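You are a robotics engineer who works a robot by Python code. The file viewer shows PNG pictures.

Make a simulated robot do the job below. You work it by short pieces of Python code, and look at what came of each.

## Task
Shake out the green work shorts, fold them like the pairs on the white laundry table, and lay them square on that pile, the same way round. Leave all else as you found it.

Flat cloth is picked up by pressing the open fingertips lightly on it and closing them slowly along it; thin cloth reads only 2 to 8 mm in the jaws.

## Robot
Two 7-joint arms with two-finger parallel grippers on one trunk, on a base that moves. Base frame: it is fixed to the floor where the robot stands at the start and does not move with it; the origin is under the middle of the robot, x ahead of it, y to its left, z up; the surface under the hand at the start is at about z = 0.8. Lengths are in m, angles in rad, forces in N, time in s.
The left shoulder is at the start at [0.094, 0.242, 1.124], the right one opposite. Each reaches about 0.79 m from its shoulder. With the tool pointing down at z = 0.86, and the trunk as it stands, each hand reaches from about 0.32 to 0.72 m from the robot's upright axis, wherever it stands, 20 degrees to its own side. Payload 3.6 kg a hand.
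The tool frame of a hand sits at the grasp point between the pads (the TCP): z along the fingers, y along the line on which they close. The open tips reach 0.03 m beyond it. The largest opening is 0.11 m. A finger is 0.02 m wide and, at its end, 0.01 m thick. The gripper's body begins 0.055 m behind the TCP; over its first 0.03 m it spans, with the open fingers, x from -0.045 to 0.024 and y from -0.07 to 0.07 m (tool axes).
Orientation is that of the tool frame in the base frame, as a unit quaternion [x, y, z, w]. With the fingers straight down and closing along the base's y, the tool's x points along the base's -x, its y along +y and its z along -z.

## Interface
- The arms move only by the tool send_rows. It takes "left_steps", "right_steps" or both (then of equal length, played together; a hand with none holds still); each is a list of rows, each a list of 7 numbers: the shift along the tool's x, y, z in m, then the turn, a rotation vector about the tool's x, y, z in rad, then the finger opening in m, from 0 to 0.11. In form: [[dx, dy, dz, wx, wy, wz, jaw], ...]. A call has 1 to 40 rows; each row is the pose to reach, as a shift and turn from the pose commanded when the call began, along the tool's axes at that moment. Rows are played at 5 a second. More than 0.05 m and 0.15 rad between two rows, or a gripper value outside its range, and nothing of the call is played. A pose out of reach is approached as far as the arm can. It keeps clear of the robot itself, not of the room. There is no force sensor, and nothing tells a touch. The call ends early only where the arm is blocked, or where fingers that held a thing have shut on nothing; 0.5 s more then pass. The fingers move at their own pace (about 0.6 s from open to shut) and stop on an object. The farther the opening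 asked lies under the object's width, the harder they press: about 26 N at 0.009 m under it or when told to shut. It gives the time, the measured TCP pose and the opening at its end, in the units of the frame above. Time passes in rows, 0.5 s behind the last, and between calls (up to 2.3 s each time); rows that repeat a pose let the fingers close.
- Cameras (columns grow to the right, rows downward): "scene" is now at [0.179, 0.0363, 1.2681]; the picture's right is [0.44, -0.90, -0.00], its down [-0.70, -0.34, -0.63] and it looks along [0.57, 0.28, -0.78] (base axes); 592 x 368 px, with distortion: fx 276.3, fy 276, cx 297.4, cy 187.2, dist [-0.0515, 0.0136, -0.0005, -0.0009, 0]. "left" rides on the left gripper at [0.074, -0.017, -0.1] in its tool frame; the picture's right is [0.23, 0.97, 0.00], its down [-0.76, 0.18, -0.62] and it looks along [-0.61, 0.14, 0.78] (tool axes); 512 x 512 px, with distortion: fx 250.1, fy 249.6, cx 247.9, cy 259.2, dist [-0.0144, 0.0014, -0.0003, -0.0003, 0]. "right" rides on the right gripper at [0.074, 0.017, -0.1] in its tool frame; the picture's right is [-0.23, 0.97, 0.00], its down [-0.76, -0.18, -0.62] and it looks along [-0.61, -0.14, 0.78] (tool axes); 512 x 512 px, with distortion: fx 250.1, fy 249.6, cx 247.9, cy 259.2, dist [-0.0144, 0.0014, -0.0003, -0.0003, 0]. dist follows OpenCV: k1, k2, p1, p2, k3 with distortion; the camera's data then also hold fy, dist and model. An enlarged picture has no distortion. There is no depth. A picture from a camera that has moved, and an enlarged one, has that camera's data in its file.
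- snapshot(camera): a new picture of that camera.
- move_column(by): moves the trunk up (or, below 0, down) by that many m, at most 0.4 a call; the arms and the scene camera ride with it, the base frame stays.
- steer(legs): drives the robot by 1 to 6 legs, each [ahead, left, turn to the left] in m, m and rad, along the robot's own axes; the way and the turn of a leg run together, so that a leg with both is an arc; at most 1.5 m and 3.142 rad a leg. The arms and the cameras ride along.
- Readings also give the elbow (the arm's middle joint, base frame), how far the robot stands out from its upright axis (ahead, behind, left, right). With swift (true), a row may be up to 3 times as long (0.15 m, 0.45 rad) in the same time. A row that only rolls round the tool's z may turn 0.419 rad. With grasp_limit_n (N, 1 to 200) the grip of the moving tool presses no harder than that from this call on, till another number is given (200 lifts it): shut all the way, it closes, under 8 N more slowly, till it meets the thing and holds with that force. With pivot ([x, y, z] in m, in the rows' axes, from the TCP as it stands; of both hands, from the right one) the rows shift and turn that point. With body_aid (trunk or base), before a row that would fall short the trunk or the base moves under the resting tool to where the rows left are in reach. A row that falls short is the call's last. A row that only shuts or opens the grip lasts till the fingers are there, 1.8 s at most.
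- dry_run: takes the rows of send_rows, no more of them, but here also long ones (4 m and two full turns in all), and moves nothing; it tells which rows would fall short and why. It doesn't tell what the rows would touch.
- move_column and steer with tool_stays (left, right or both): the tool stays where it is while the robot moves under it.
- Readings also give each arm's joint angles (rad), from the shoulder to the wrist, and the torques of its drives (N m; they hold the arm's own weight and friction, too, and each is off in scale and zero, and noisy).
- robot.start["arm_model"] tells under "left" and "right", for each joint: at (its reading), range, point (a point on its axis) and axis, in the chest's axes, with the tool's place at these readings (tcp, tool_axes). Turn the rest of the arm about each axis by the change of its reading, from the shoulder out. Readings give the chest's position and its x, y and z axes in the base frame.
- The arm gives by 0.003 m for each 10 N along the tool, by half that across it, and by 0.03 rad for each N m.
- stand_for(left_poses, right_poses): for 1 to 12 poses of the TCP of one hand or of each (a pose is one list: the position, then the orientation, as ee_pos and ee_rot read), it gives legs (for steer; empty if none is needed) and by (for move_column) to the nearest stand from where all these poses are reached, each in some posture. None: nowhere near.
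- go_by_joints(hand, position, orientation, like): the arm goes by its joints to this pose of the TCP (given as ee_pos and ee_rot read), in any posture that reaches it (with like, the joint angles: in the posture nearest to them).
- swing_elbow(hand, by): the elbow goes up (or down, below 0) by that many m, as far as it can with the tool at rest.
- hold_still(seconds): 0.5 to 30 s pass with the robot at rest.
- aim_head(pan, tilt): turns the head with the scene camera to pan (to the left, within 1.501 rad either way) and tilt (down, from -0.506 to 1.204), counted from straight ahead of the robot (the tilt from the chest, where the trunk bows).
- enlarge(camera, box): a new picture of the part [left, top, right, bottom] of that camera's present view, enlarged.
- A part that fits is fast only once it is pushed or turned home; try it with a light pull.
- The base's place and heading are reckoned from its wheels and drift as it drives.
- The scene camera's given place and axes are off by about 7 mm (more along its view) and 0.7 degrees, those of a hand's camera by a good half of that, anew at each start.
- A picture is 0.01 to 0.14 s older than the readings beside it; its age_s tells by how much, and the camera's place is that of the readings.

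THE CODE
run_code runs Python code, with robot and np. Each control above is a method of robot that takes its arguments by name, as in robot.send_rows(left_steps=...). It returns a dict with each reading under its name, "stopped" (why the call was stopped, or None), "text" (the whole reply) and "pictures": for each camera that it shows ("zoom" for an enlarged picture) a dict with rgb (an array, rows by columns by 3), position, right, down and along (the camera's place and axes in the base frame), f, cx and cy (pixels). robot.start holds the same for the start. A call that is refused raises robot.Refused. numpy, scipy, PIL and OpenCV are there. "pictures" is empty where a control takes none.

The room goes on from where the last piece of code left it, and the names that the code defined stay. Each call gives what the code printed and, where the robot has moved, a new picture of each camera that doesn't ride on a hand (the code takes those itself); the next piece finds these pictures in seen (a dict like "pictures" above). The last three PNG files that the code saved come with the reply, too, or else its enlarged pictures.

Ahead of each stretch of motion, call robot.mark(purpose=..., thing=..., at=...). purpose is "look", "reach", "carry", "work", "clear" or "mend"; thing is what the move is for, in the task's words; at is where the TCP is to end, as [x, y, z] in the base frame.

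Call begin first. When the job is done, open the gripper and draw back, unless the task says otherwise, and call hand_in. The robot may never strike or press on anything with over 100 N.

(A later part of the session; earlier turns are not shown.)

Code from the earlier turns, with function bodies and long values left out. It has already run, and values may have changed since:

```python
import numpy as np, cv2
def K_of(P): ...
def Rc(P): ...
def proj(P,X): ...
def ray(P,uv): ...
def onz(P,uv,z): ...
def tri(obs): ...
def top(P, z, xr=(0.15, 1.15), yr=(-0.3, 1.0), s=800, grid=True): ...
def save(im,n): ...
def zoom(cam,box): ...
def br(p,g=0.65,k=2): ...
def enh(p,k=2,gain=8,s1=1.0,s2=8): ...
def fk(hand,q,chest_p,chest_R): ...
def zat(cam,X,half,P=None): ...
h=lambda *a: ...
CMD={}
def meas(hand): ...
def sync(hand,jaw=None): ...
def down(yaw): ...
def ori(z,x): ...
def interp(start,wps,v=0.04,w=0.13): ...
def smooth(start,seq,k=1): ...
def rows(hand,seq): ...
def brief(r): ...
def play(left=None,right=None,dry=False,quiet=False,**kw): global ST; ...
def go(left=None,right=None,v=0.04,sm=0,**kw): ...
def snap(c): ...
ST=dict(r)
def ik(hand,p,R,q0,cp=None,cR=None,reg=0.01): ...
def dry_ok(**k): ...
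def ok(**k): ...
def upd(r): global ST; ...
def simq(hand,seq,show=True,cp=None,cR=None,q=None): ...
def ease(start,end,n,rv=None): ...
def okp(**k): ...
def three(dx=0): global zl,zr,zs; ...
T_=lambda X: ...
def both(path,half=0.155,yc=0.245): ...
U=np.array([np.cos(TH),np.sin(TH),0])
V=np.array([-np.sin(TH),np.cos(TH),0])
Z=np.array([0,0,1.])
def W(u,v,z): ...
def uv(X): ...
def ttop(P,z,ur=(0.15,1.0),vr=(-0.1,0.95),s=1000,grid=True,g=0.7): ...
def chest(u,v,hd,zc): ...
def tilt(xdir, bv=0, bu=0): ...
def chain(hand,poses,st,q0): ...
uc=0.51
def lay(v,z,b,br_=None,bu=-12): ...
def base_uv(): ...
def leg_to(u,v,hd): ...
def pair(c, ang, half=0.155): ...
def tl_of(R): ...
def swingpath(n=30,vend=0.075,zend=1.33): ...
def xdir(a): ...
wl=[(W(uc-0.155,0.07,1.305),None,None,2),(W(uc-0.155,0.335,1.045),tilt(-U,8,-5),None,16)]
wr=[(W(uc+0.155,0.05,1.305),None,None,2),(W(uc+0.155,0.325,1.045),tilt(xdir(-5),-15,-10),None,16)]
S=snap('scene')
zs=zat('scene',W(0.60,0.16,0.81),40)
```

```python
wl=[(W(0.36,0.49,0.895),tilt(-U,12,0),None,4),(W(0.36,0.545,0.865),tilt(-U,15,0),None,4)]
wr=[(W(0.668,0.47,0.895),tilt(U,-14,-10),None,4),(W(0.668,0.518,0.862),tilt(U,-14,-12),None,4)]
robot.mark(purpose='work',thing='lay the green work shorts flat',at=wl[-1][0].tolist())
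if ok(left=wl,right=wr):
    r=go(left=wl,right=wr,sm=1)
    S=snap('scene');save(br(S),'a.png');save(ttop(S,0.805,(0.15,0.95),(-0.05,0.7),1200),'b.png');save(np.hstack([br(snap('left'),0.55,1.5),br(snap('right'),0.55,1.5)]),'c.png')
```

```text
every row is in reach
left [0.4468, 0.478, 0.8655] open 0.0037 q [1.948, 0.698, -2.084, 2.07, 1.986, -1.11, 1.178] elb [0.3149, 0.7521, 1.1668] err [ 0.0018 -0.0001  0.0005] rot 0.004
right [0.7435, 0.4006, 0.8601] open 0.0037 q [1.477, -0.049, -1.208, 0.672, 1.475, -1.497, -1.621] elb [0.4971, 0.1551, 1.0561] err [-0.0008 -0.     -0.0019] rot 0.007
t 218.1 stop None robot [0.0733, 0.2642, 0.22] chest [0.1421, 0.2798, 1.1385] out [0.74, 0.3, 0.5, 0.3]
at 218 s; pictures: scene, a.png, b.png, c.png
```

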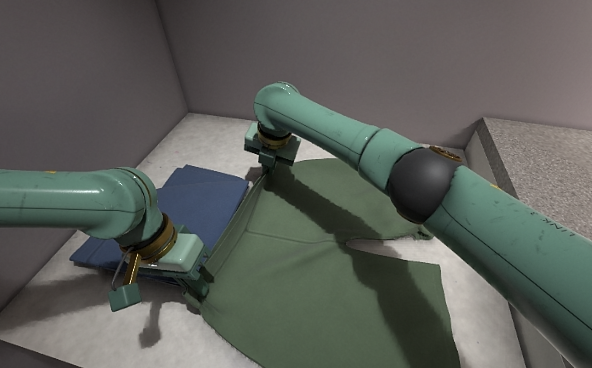

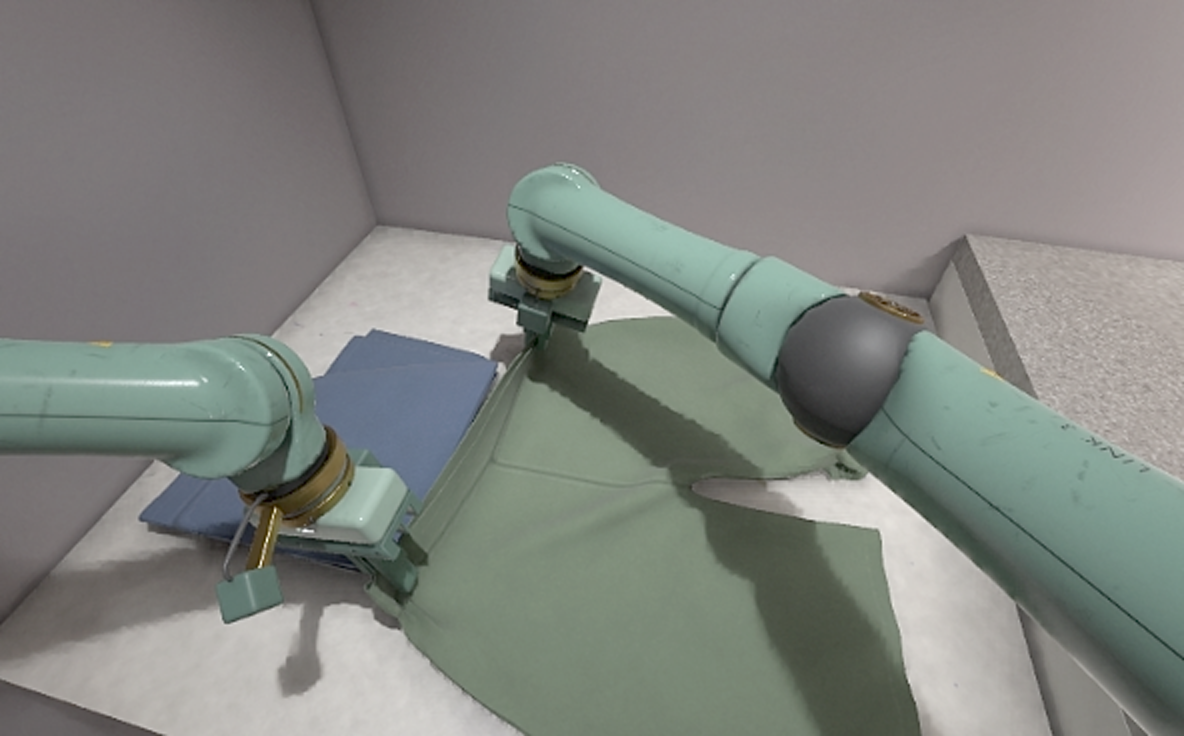

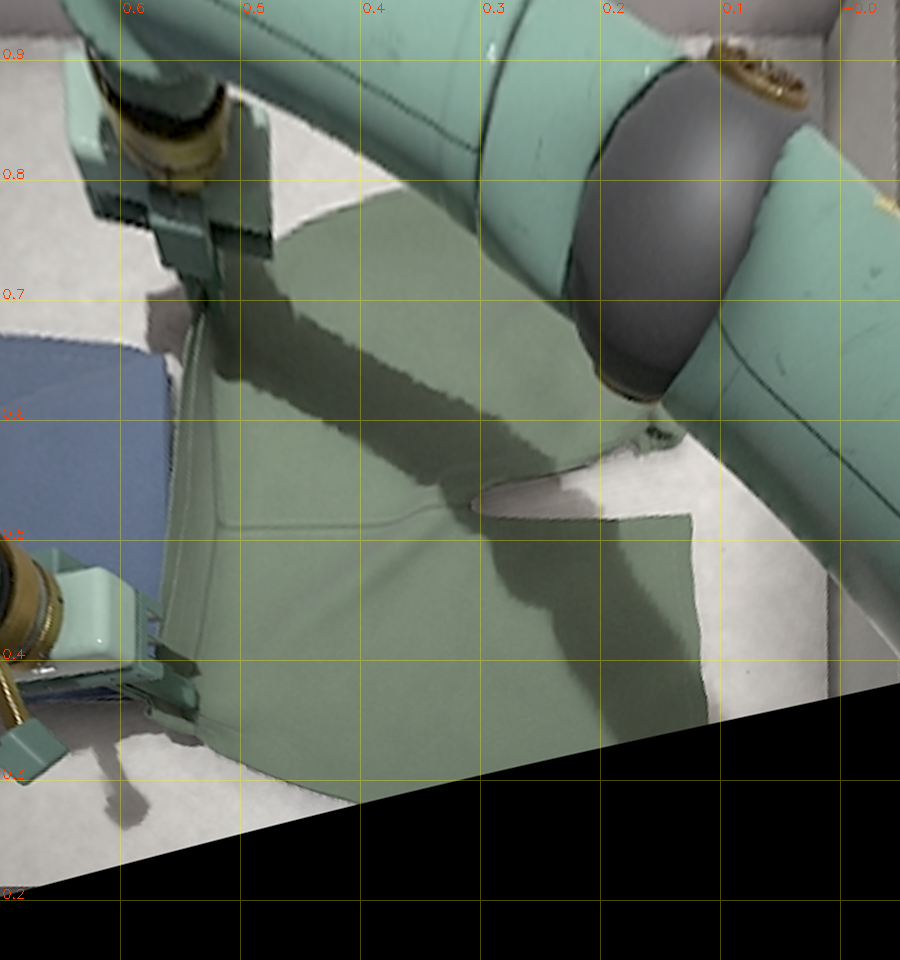

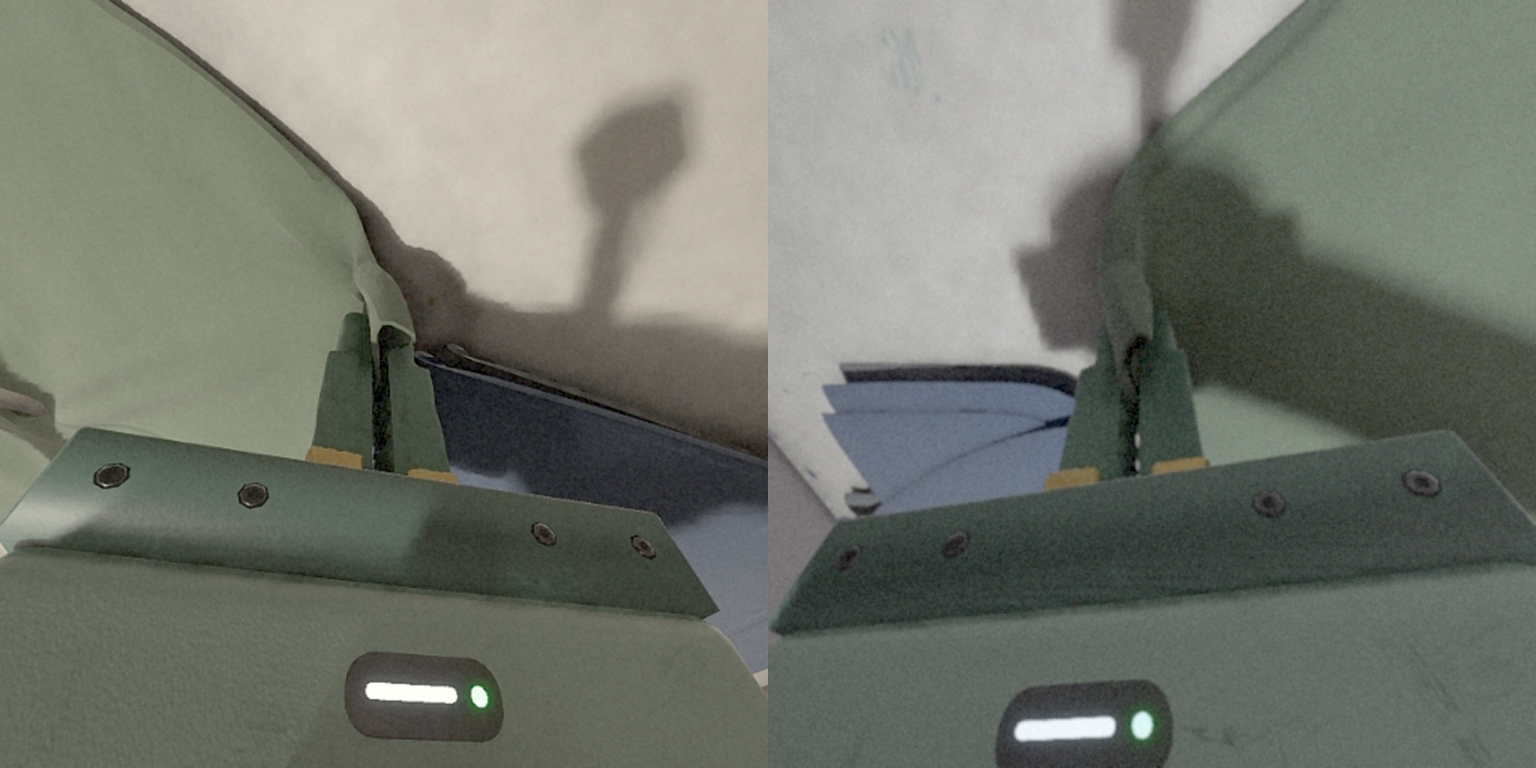

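```python
p0=CMD['right'][0].copy()
w=[(p0+V*0.008,None,0.035,2),(p0+V*0.015+Z*0.07,None,0.04,3),(W(0.62,0.32,0.98),tilt(-V,-5,-5),0.05,12),(W(0.545,0.14,0.92),tilt(-U,0,0),0.05,12)]
robot.mark(purpose='clear',thing='waistband of the green work shorts',at=w[1][0].tolist())
if ok(right=w):
    sq=smooth(CMD['right'],interp(CMD['right'],w),1)
    r=play(right=sq[:5],quiet=True)
    robot.mark(purpose='reach',thing='tucked hem corner of the green work shorts',at=w[-1][0].tolist())
    r=play(right=sq[5:])
    S=snap('scene');Rc_=snap('right');save(br(Rc_,0.55),'a.png');save(ttop(S,0.805,(0.15,0.95),(-0.05,0.7),1200),'b.png')
    zr=zat('right',W(0.60,0.16,0.81),90);save(br(zr,0.5),'c.png')
```

```text
every row is in reach
left [0.4442, 0.4786, 0.8641] open 0.0037 q [1.943, 0.696, -2.087, 2.066, 1.991, -1.114, 1.175] elb [0.3149, 0.752, 1.167] err [-0.0008  0.0005 -0.0009] rot 0.011
right [0.561, 0.0465, 0.9192] open 0.0507 q [1.731, 1.213, -1.62, 2.107, 2.089, -1.827, 1.859] elb [0.4071, -0.1969, 1.1301] err [ 0.0004 -0.0016 -0.0008] rot 0.008
t 224.7 stop None robot [0.0732, 0.2642, 0.22] chest [0.1411, 0.2794, 1.1392] out [0.48, 0.3, 0.5, 0.59]
at 225 s; pictures: scene, a.png, b.png, c.png
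```

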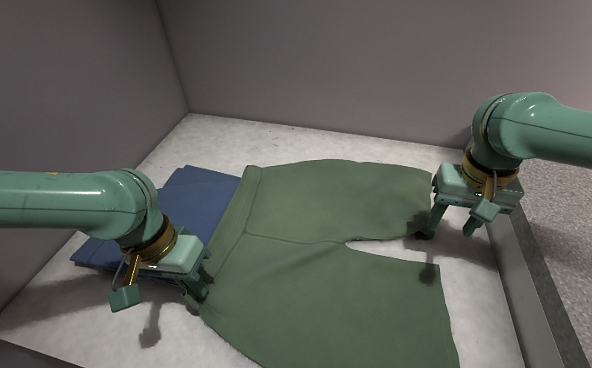

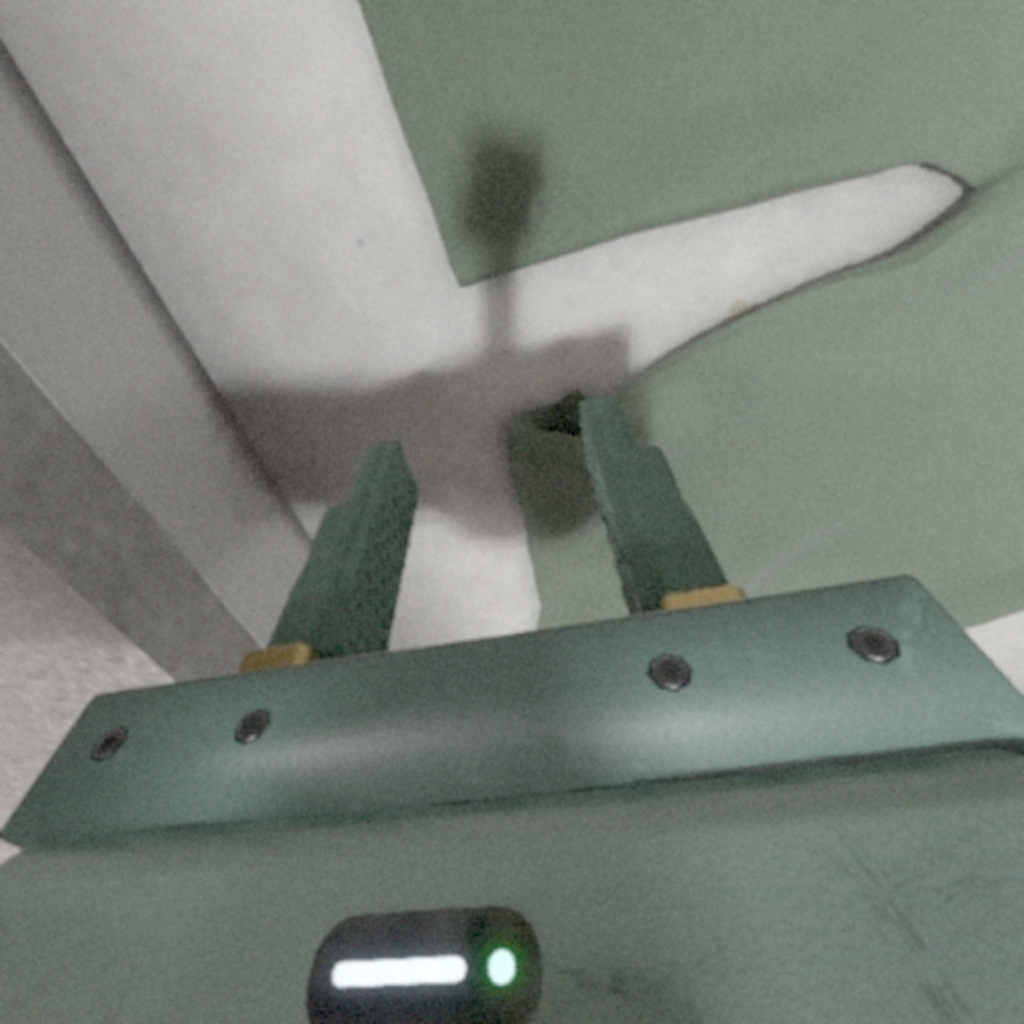

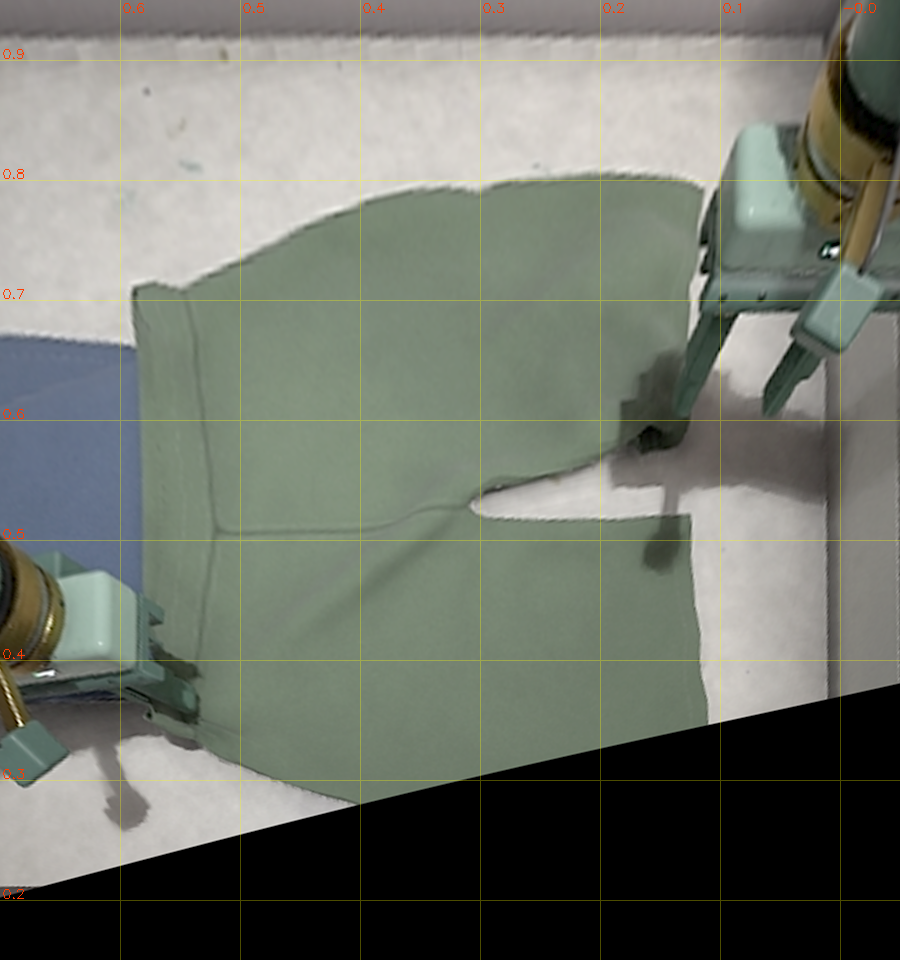

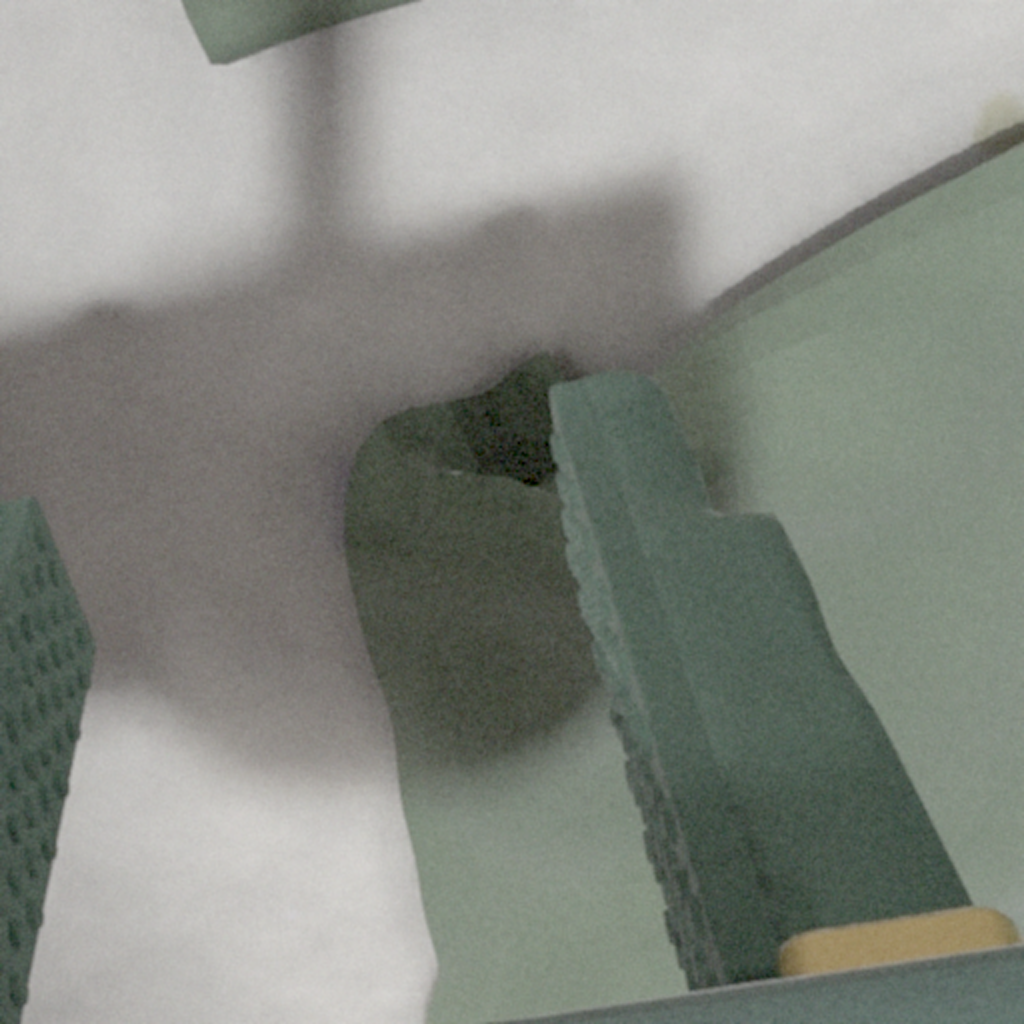

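```python
zs=zat('scene',W(0.57,0.17,0.81),40);save(br(zs,0.4),'a.png')
save(np.hstack([ttop(zr,0.808,(0.5,0.68),(0.08,0.26),4000,g=0.45),ttop(zs,0.808,(0.5,0.68),(0.08,0.26),4000,g=0.45)]),'b.png')
print(uv(onz(zr,[h(545,355),h(400,410),h(345,510),h(220,63)],0.808)))
```

```text
[[0.573 0.169 0.808]
 [0.577 0.145 0.808]
 [0.593 0.132 0.808]
 [0.519 0.131 0.808]]
at 225 s; pictures: a.png, b.png
```

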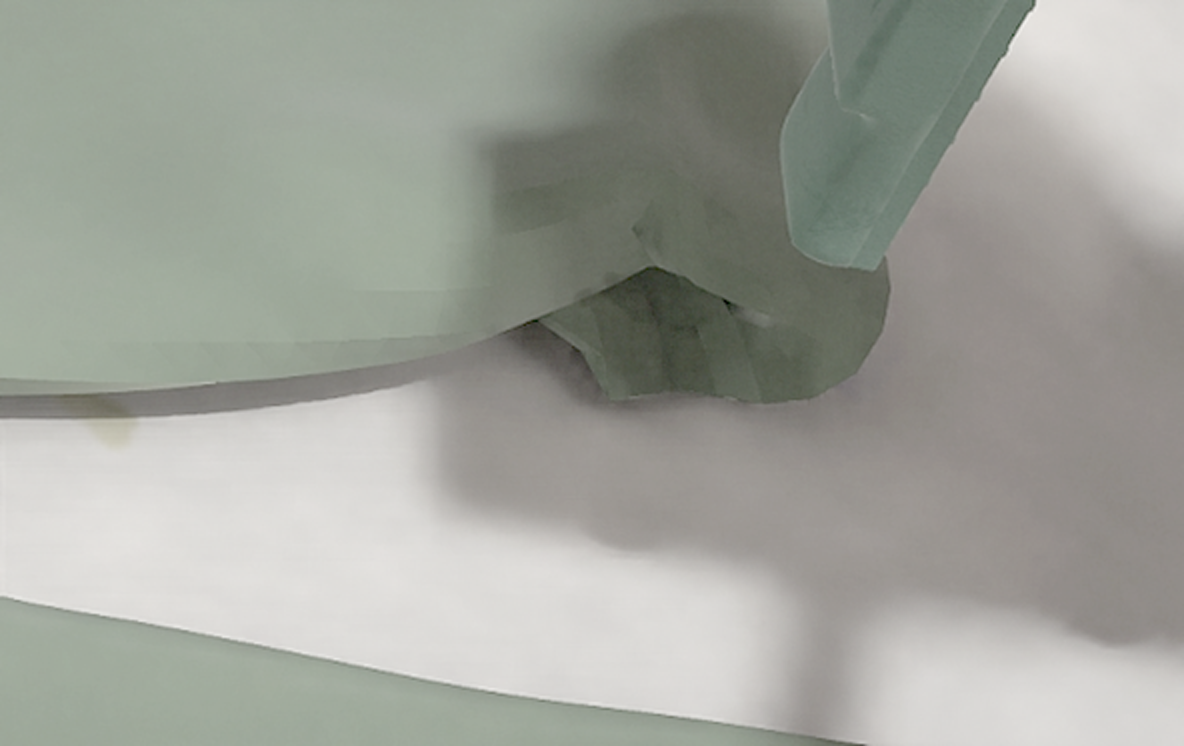

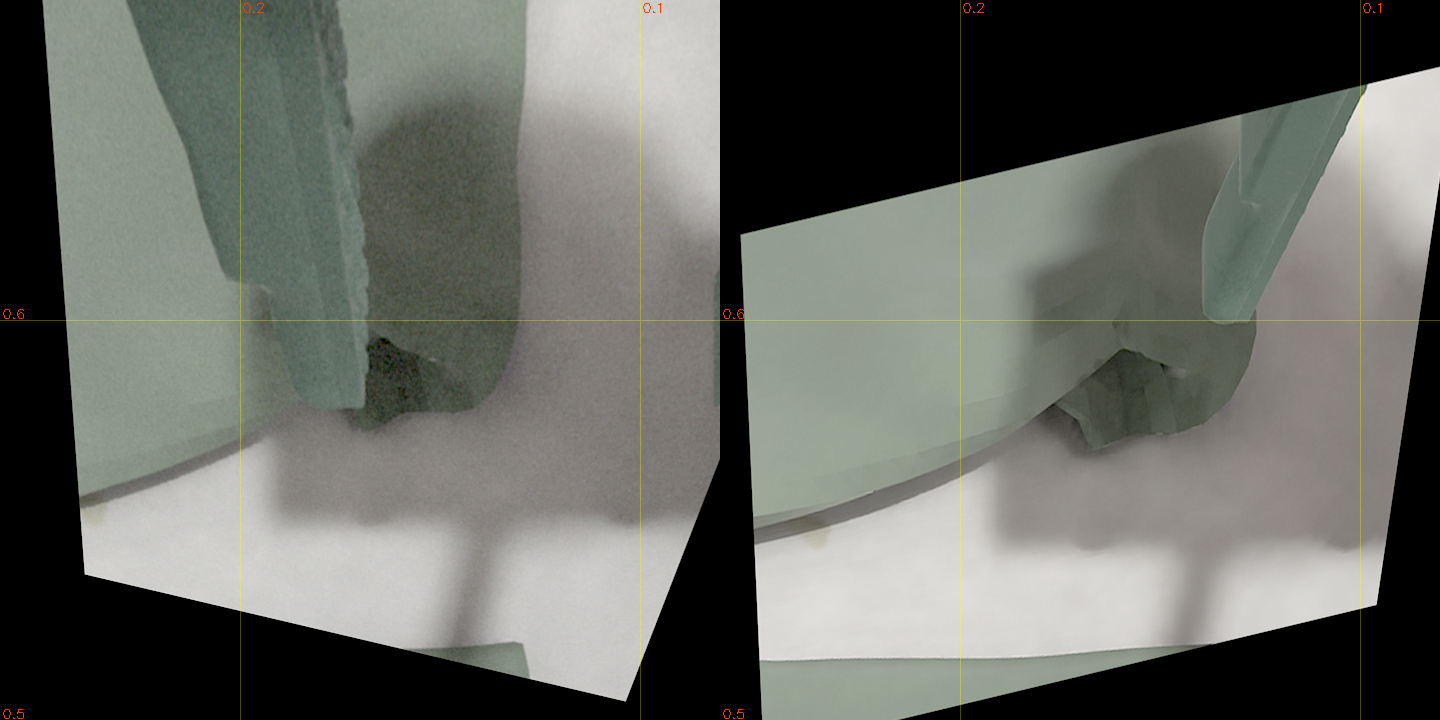

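```python
def tq(hand): return ST[hand+'_joint torques']
c=(0.577,0.190)
robot.mark(purpose='work',thing='tucked hem corner of the green work shorts',at=W(*c,0.833).tolist())
r=go(right=[(W(*c,0.865),None,0.045,3),(W(*c,0.842),None,0.045,2)],quiet=True);print(0.842,ST['right_ee_pos'],tq('right'))
e0=ST['right_ee_pos'][2]-0.842
save(br(zoom('right',[150,130,350,330]),0.45),'a.png')
for z in (0.838,0.835,0.832,0.829):
    r=go(right=[(W(*c,z),None,0.045,1)],quiet=True);e=ST['right_ee_pos'][2]-z;print(z,round(e,4),tq('right'))
    if e-e0>0.0012: break
save(br(zoom('right',[150,130,350,330]),0.45),'b.png');save(br(zat('scene',W(0.57,0.17,0.81),45),0.45),'c.png')
```

```text
0.842 [0.6014, 0.091, 0.8417] [12.0, 1.29, 5.64, -0.61, -0.02, 0.03, -0.01]
0.838 -0.0004 [11.13, 1.83, 5.04, -0.34, -0.11, 0.09, 0.01]
0.835 0.0003 [11.56, 1.54, 4.87, -0.36, -0.07, 0.12, 0.07]
0.832 0.0024 [9.32, 1.48, 3.54, -0.57, -0.1, 0.18, 0.05]
at 230 s; pictures: scene, a.png, b.png, c.png
```

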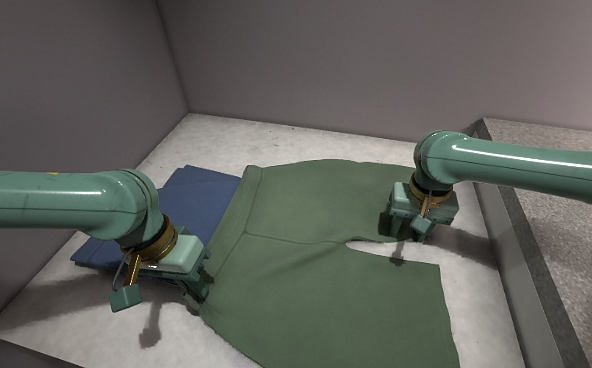

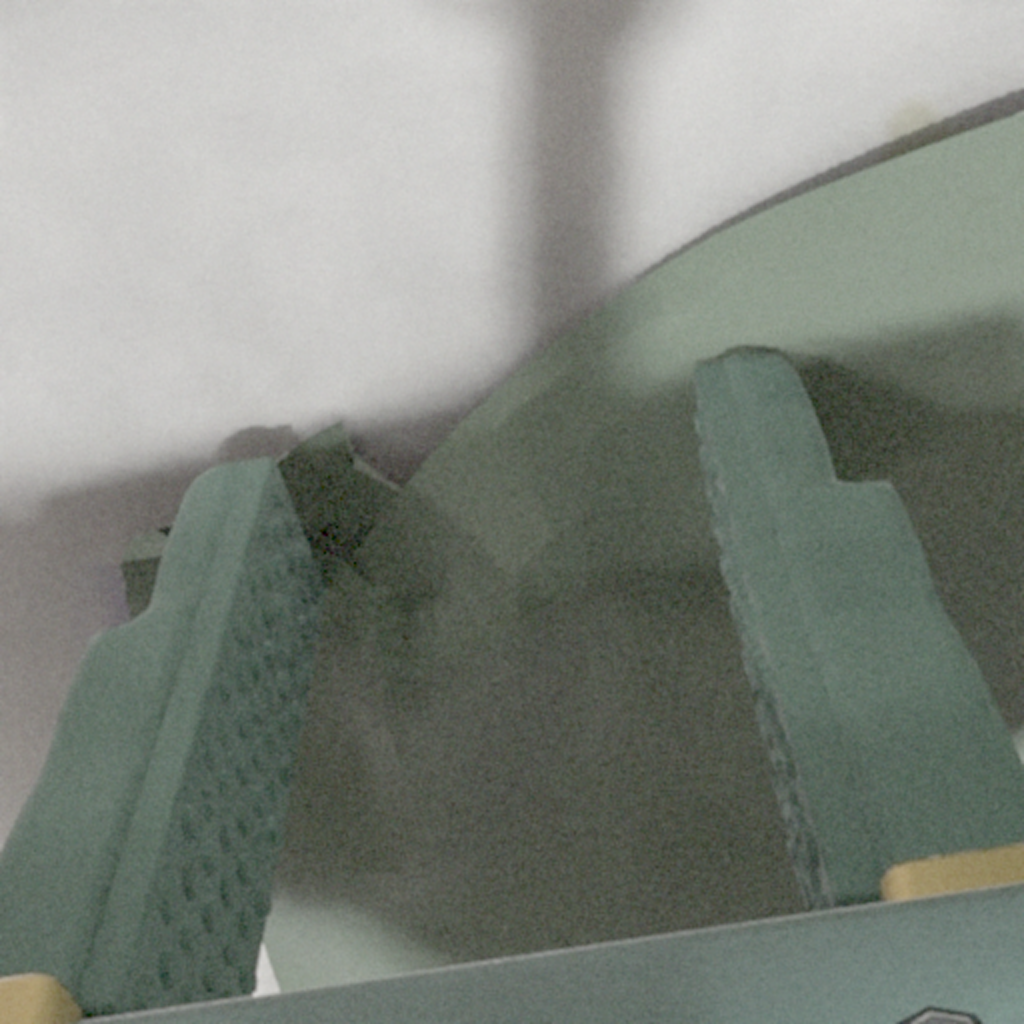

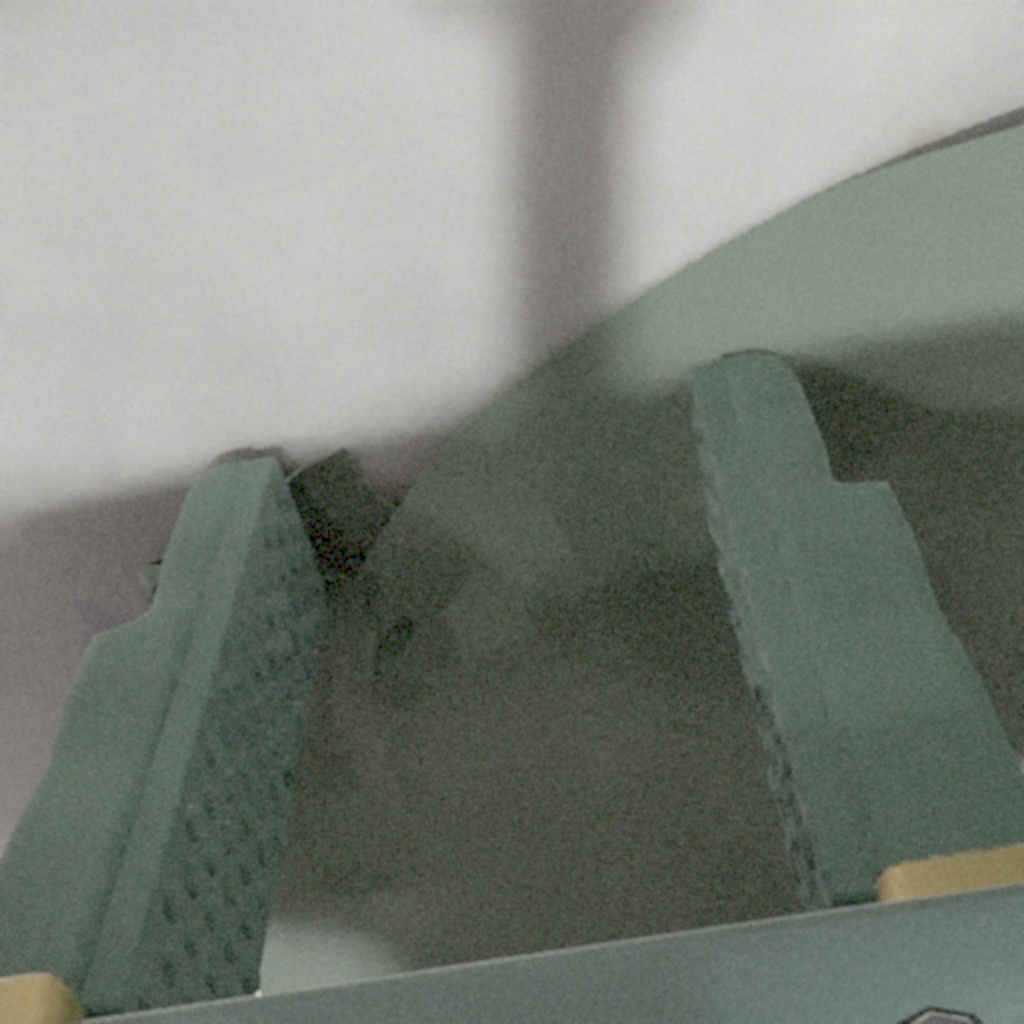

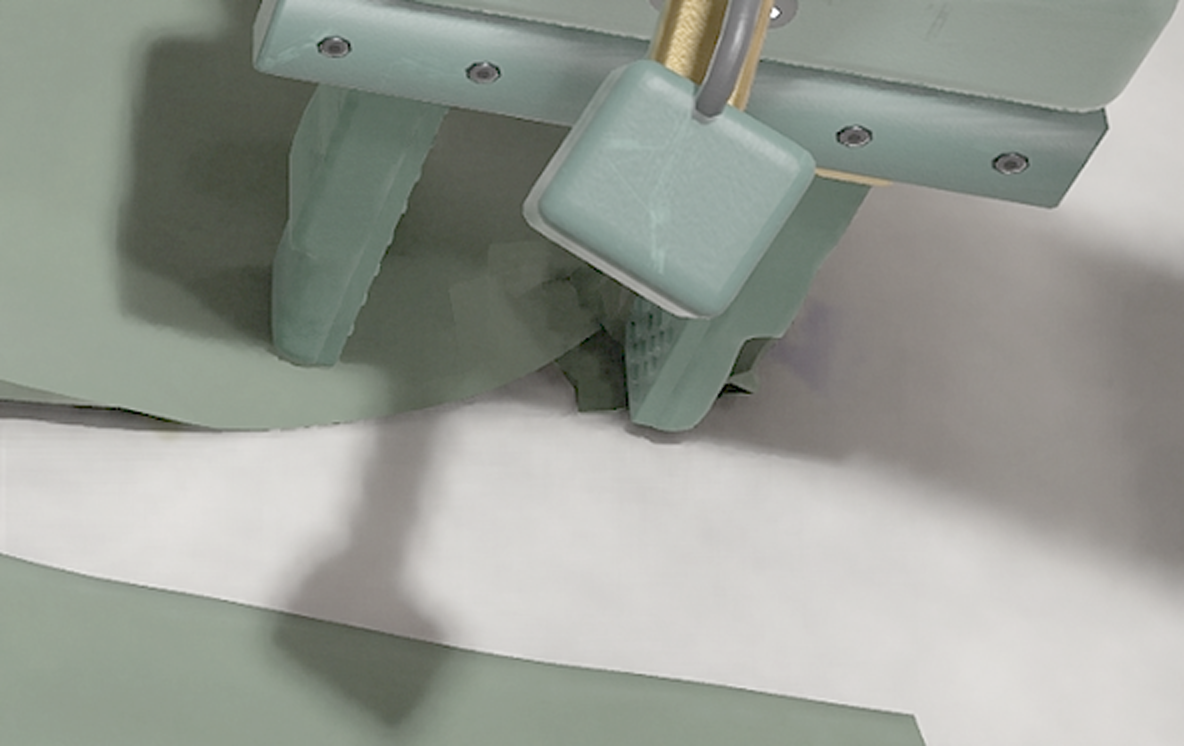

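```python
r=go(right=[(W(0.572,0.171,0.8325),None,0.083,5)])
save(br(zoom('right',[100,130,380,330]),0.45),'a.png')
robot.mark(purpose='clear',thing='tucked hem corner of the green work shorts',at=W(0.52,0.14,0.91).tolist())
r=go(right=[(W(0.572,0.171,0.865),None,None,2),(W(0.50,0.14,0.91),None,None,3)])
save(br(snap('right'),0.45),'b.png');save(br(zat('scene',W(0.57,0.17,0.81),45),0.45),'c.png')
```

```text
left [0.4444, 0.479, 0.8637] open 0.0037 q [1.943, 0.696, -2.087, 2.066, 1.991, -1.114, 1.175] elb [0.3158, 0.752, 1.167] err [-0.0006  0.0009 -0.0013] rot 0.011
right [0.5933, 0.0735, 0.8338] open 0.0832 q [1.522, 1.054, -1.63, 1.906, 1.84, -1.609, 1.747] elb [0.4379, -0.1651, 1.091] err [ 0.0009 -0.0007  0.0013] rot 0.011
t 231.1 stop None robot [0.0732, 0.2642, 0.22] chest [0.1412, 0.2799, 1.1392] out [0.52, 0.3, 0.5, 0.57]
left [0.4447, 0.4788, 0.8635] open 0.0037 q [1.943, 0.696, -2.087, 2.066, 1.991, -1.114, 1.175] elb [0.316, 0.7522, 1.1661] err [-0.0003  0.0007 -0.0015] rot 0.011
right [0.5162, 0.0544, 0.9096] open 0.0829 q [1.684, 1.267, -1.614, 2.281, 2.032, -1.805, 1.972] elb [0.394, -0.2071, 1.1249] err [-0.     -0.0012 -0.0004] rot 0.006
t 232.8 stop None robot [0.0733, 0.2642, 0.22] chest [0.1415, 0.2797, 1.1391] out [0.48, 0.3, 0.5, 0.6]
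at 233 s; pictures: scene, a.png, b.png, c.png
```

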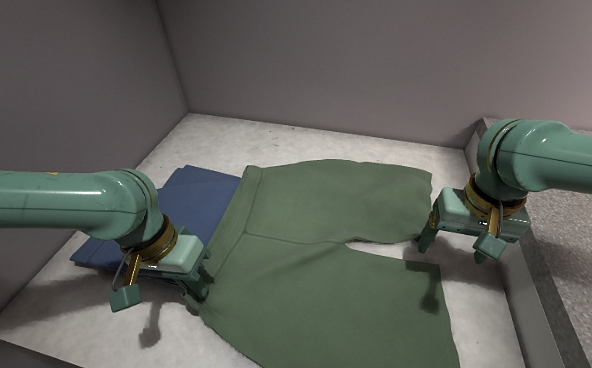

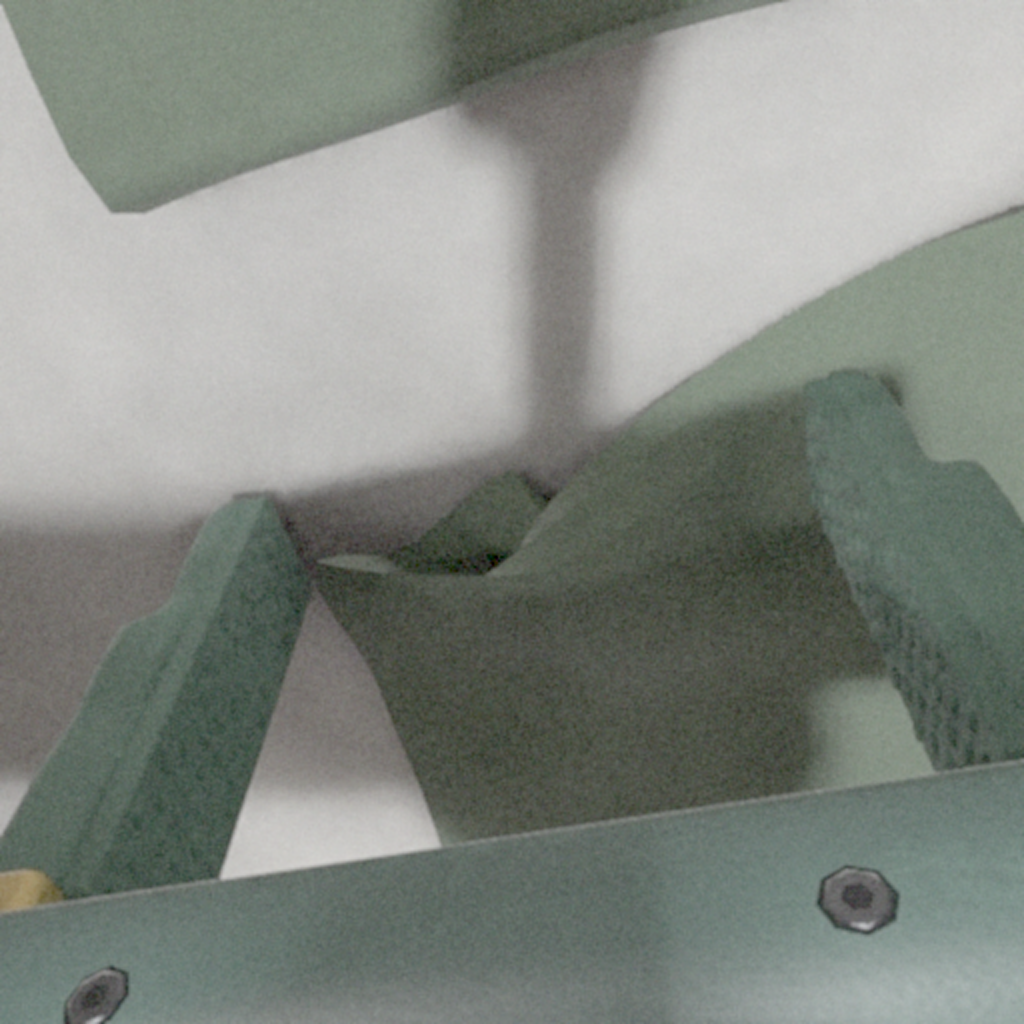

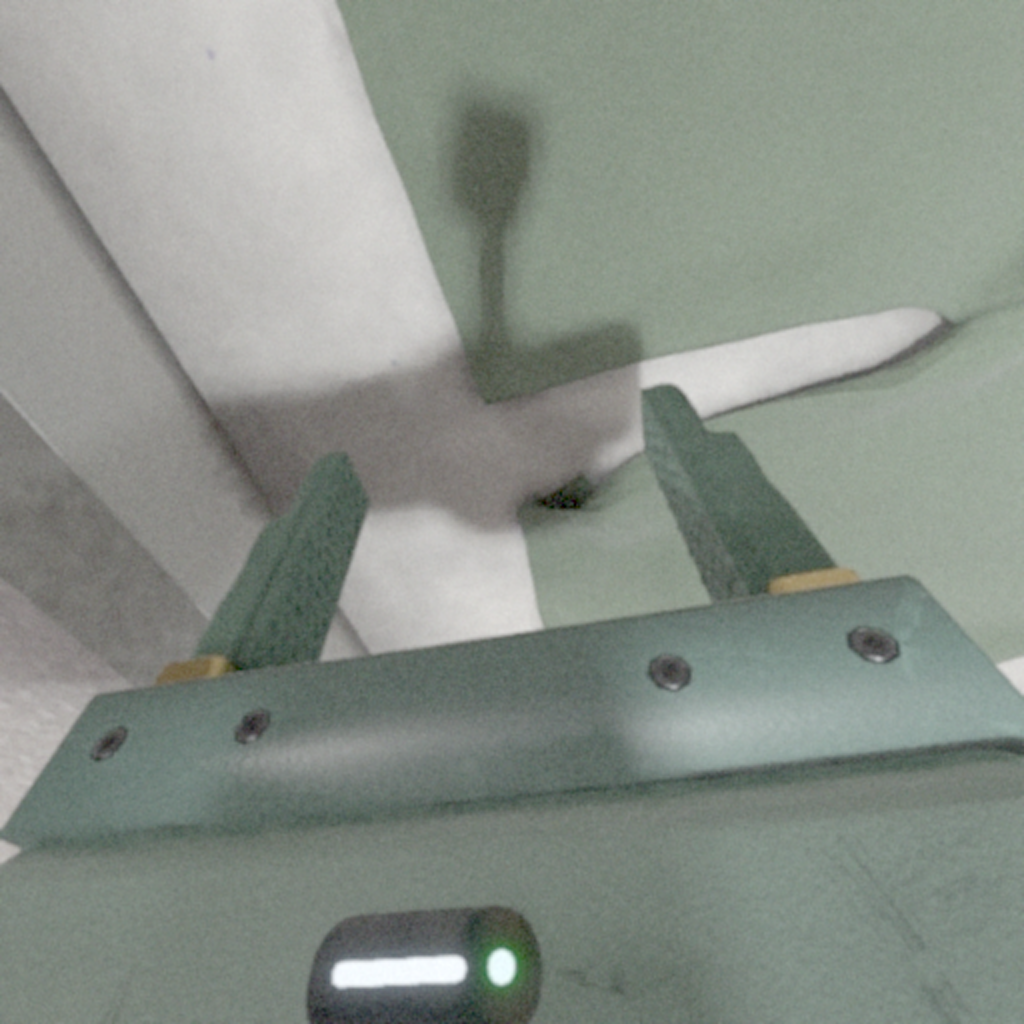

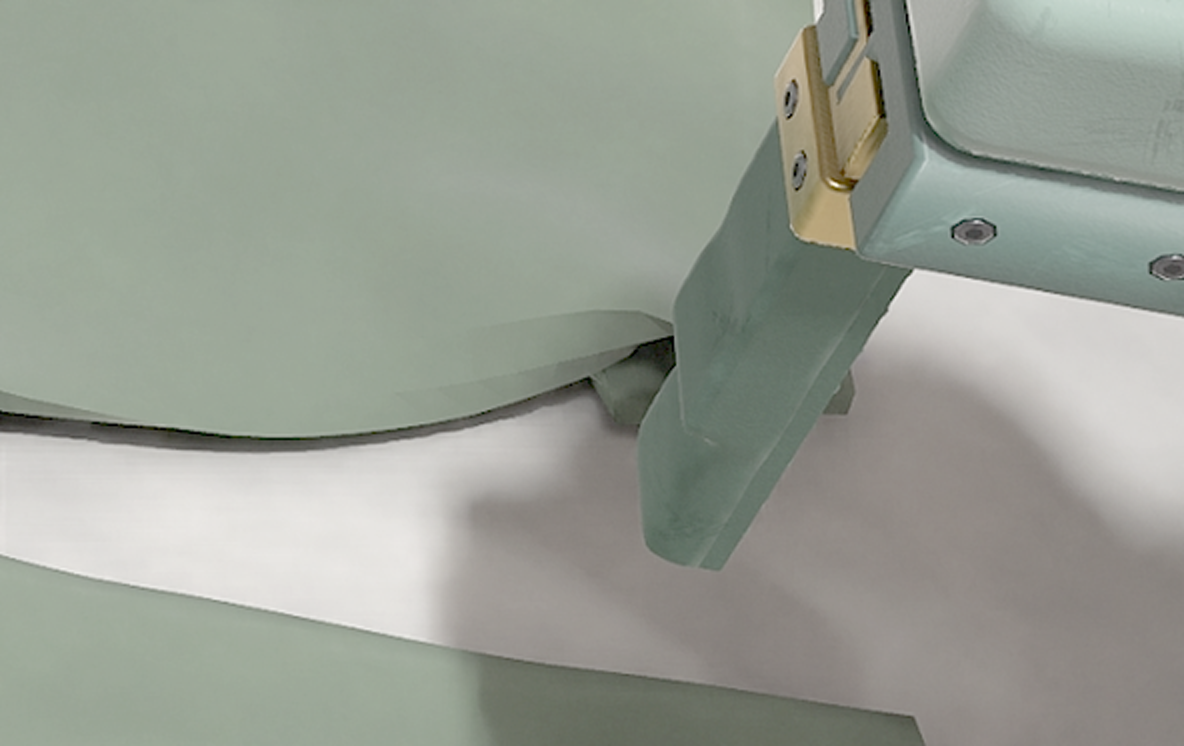

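```python
S_=snap('scene');save(ttop(S_,0.807,(0.15,0.95),(-0.05,0.7),1200),'c.png')
robot.mark(purpose='look',thing='outer hem corner of the green work shorts',at=CMD['right'][0].tolist())
r=robot.aim_head(pan=-0.45,tilt=1.15);S=snap('scene');save(br(S),'a.png');save(ttop(S,0.807,(0.1,0.9),(-0.05,0.7),1200),'b.png')
```

```text
at 234 s; pictures: scene, c.png, a.png, b.png
```

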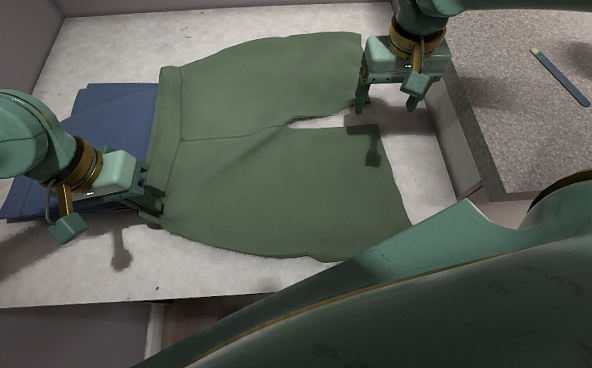

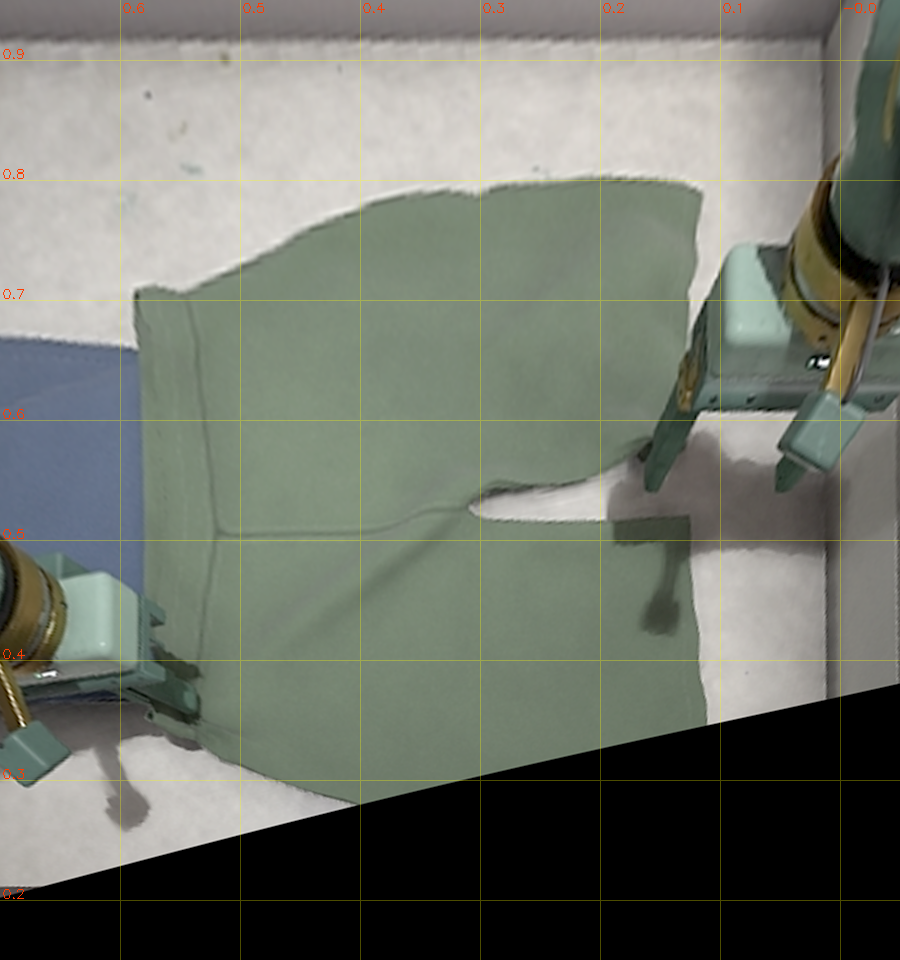

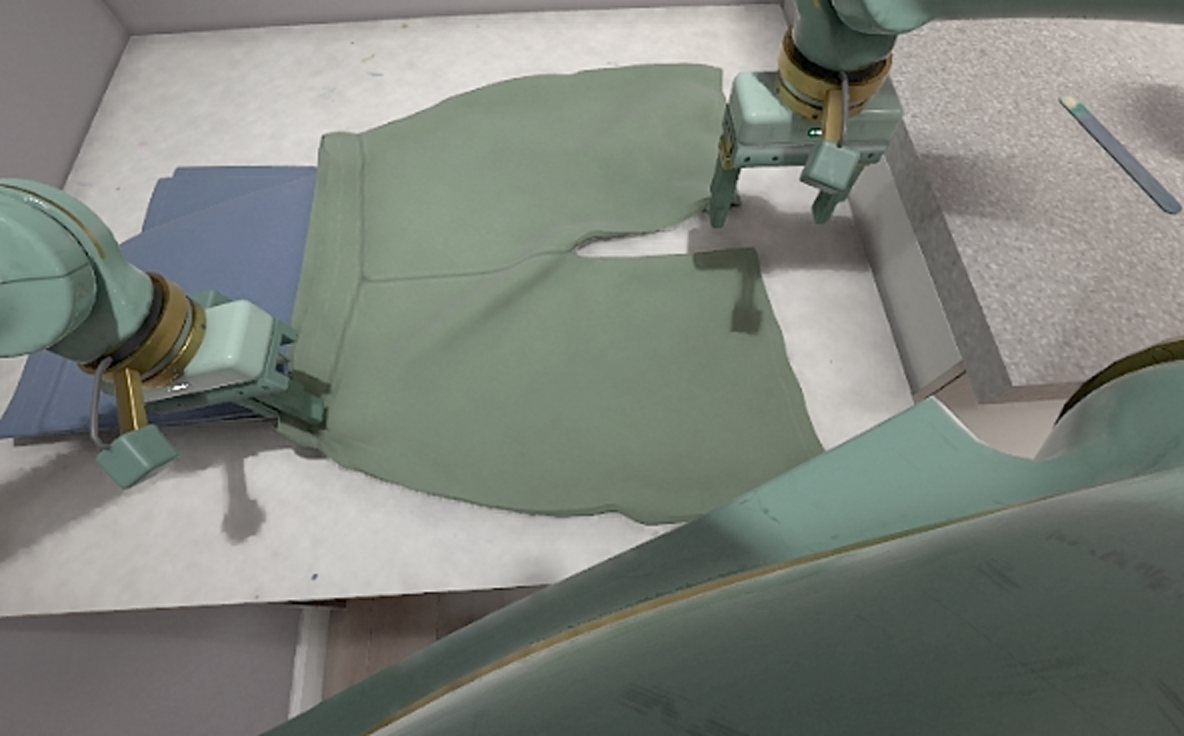

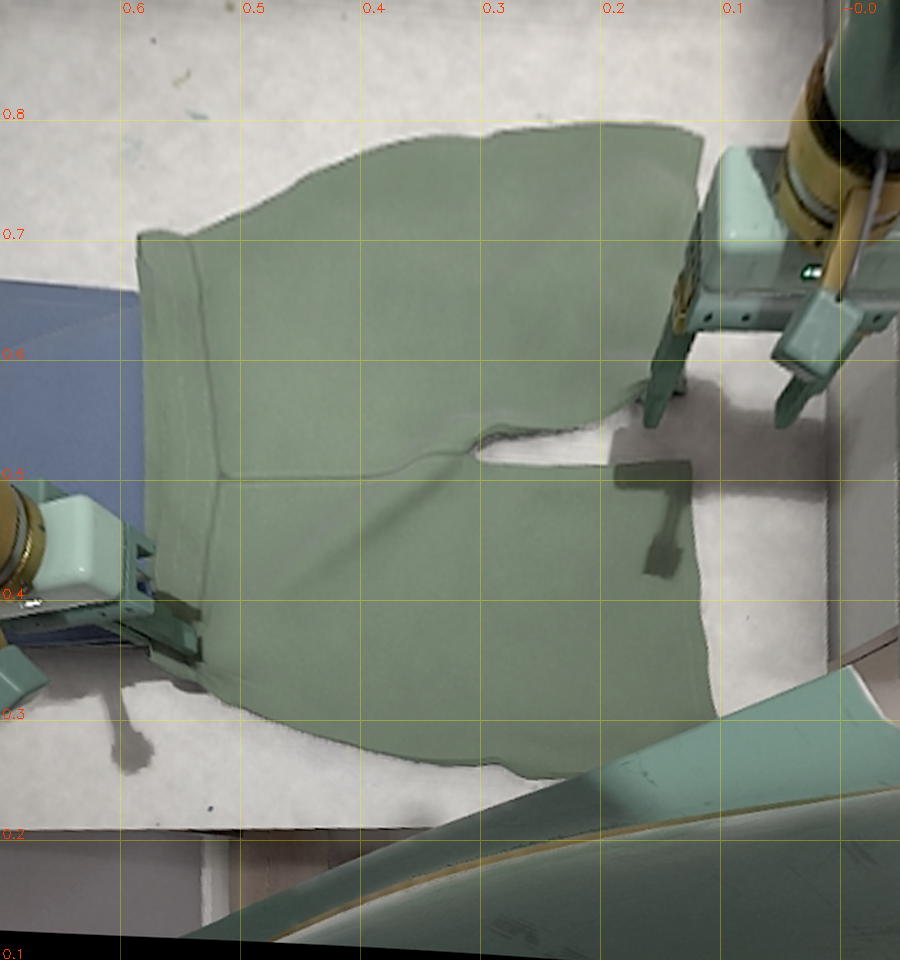

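```python
robot.mark(purpose='reach',thing='outer hem corner of the green work shorts',at=W(0.275,0.145,0.833).tolist())
r=robot.steer(legs=[leg_to(-0.11,0.25,14)],tool_stays='both');cl,cr=CMD['left'][0].copy(),CMD['right'][0].copy();upd(r);print(base_uv(),CMD['left'][0]-cl,CMD['right'][0]-cr,uv(ST['left_elbow']))
r=robot.aim_head(pan=-0.2,tilt=1.0);S=snap('scene');save(br(S),'a.png');save(ttop(S,0.807,(0.1,0.9),(-0.05,0.7),1200),'b.png')
```

```text
left [0.4476, 0.4781, 0.8634] open 0.0037 q [1.866, 0.663, -2.002, 1.595, 2.236, -1.248, 0.899] elb [0.2521, 0.703, 1.1499] err [0. 0. 0.] rot 0.0
right [0.5199, 0.0539, 0.9094] open 0.0829 q [1.67, 0.75, -1.541, 1.51, 2.091, -1.854, 1.593] elb [0.3051, -0.1409, 1.1129] err [0. 0. 0.] rot 0.0
t 237.7 stop None robot [-0.0636, 0.2641, 0.081] chest [0.0054, 0.269, 1.1392] out [0.62, 0.31, 0.49, 0.5]
[-0.10631684  0.249981   14.14095814] [ 2.58623825e-03 -8.51472795e-06 -1.60000000e-03] [ 0.00365053 -0.00165618 -0.0006    ] [[0.133 0.735 1.15 ]]
at 239 s; pictures: scene, a.png, b.png
```

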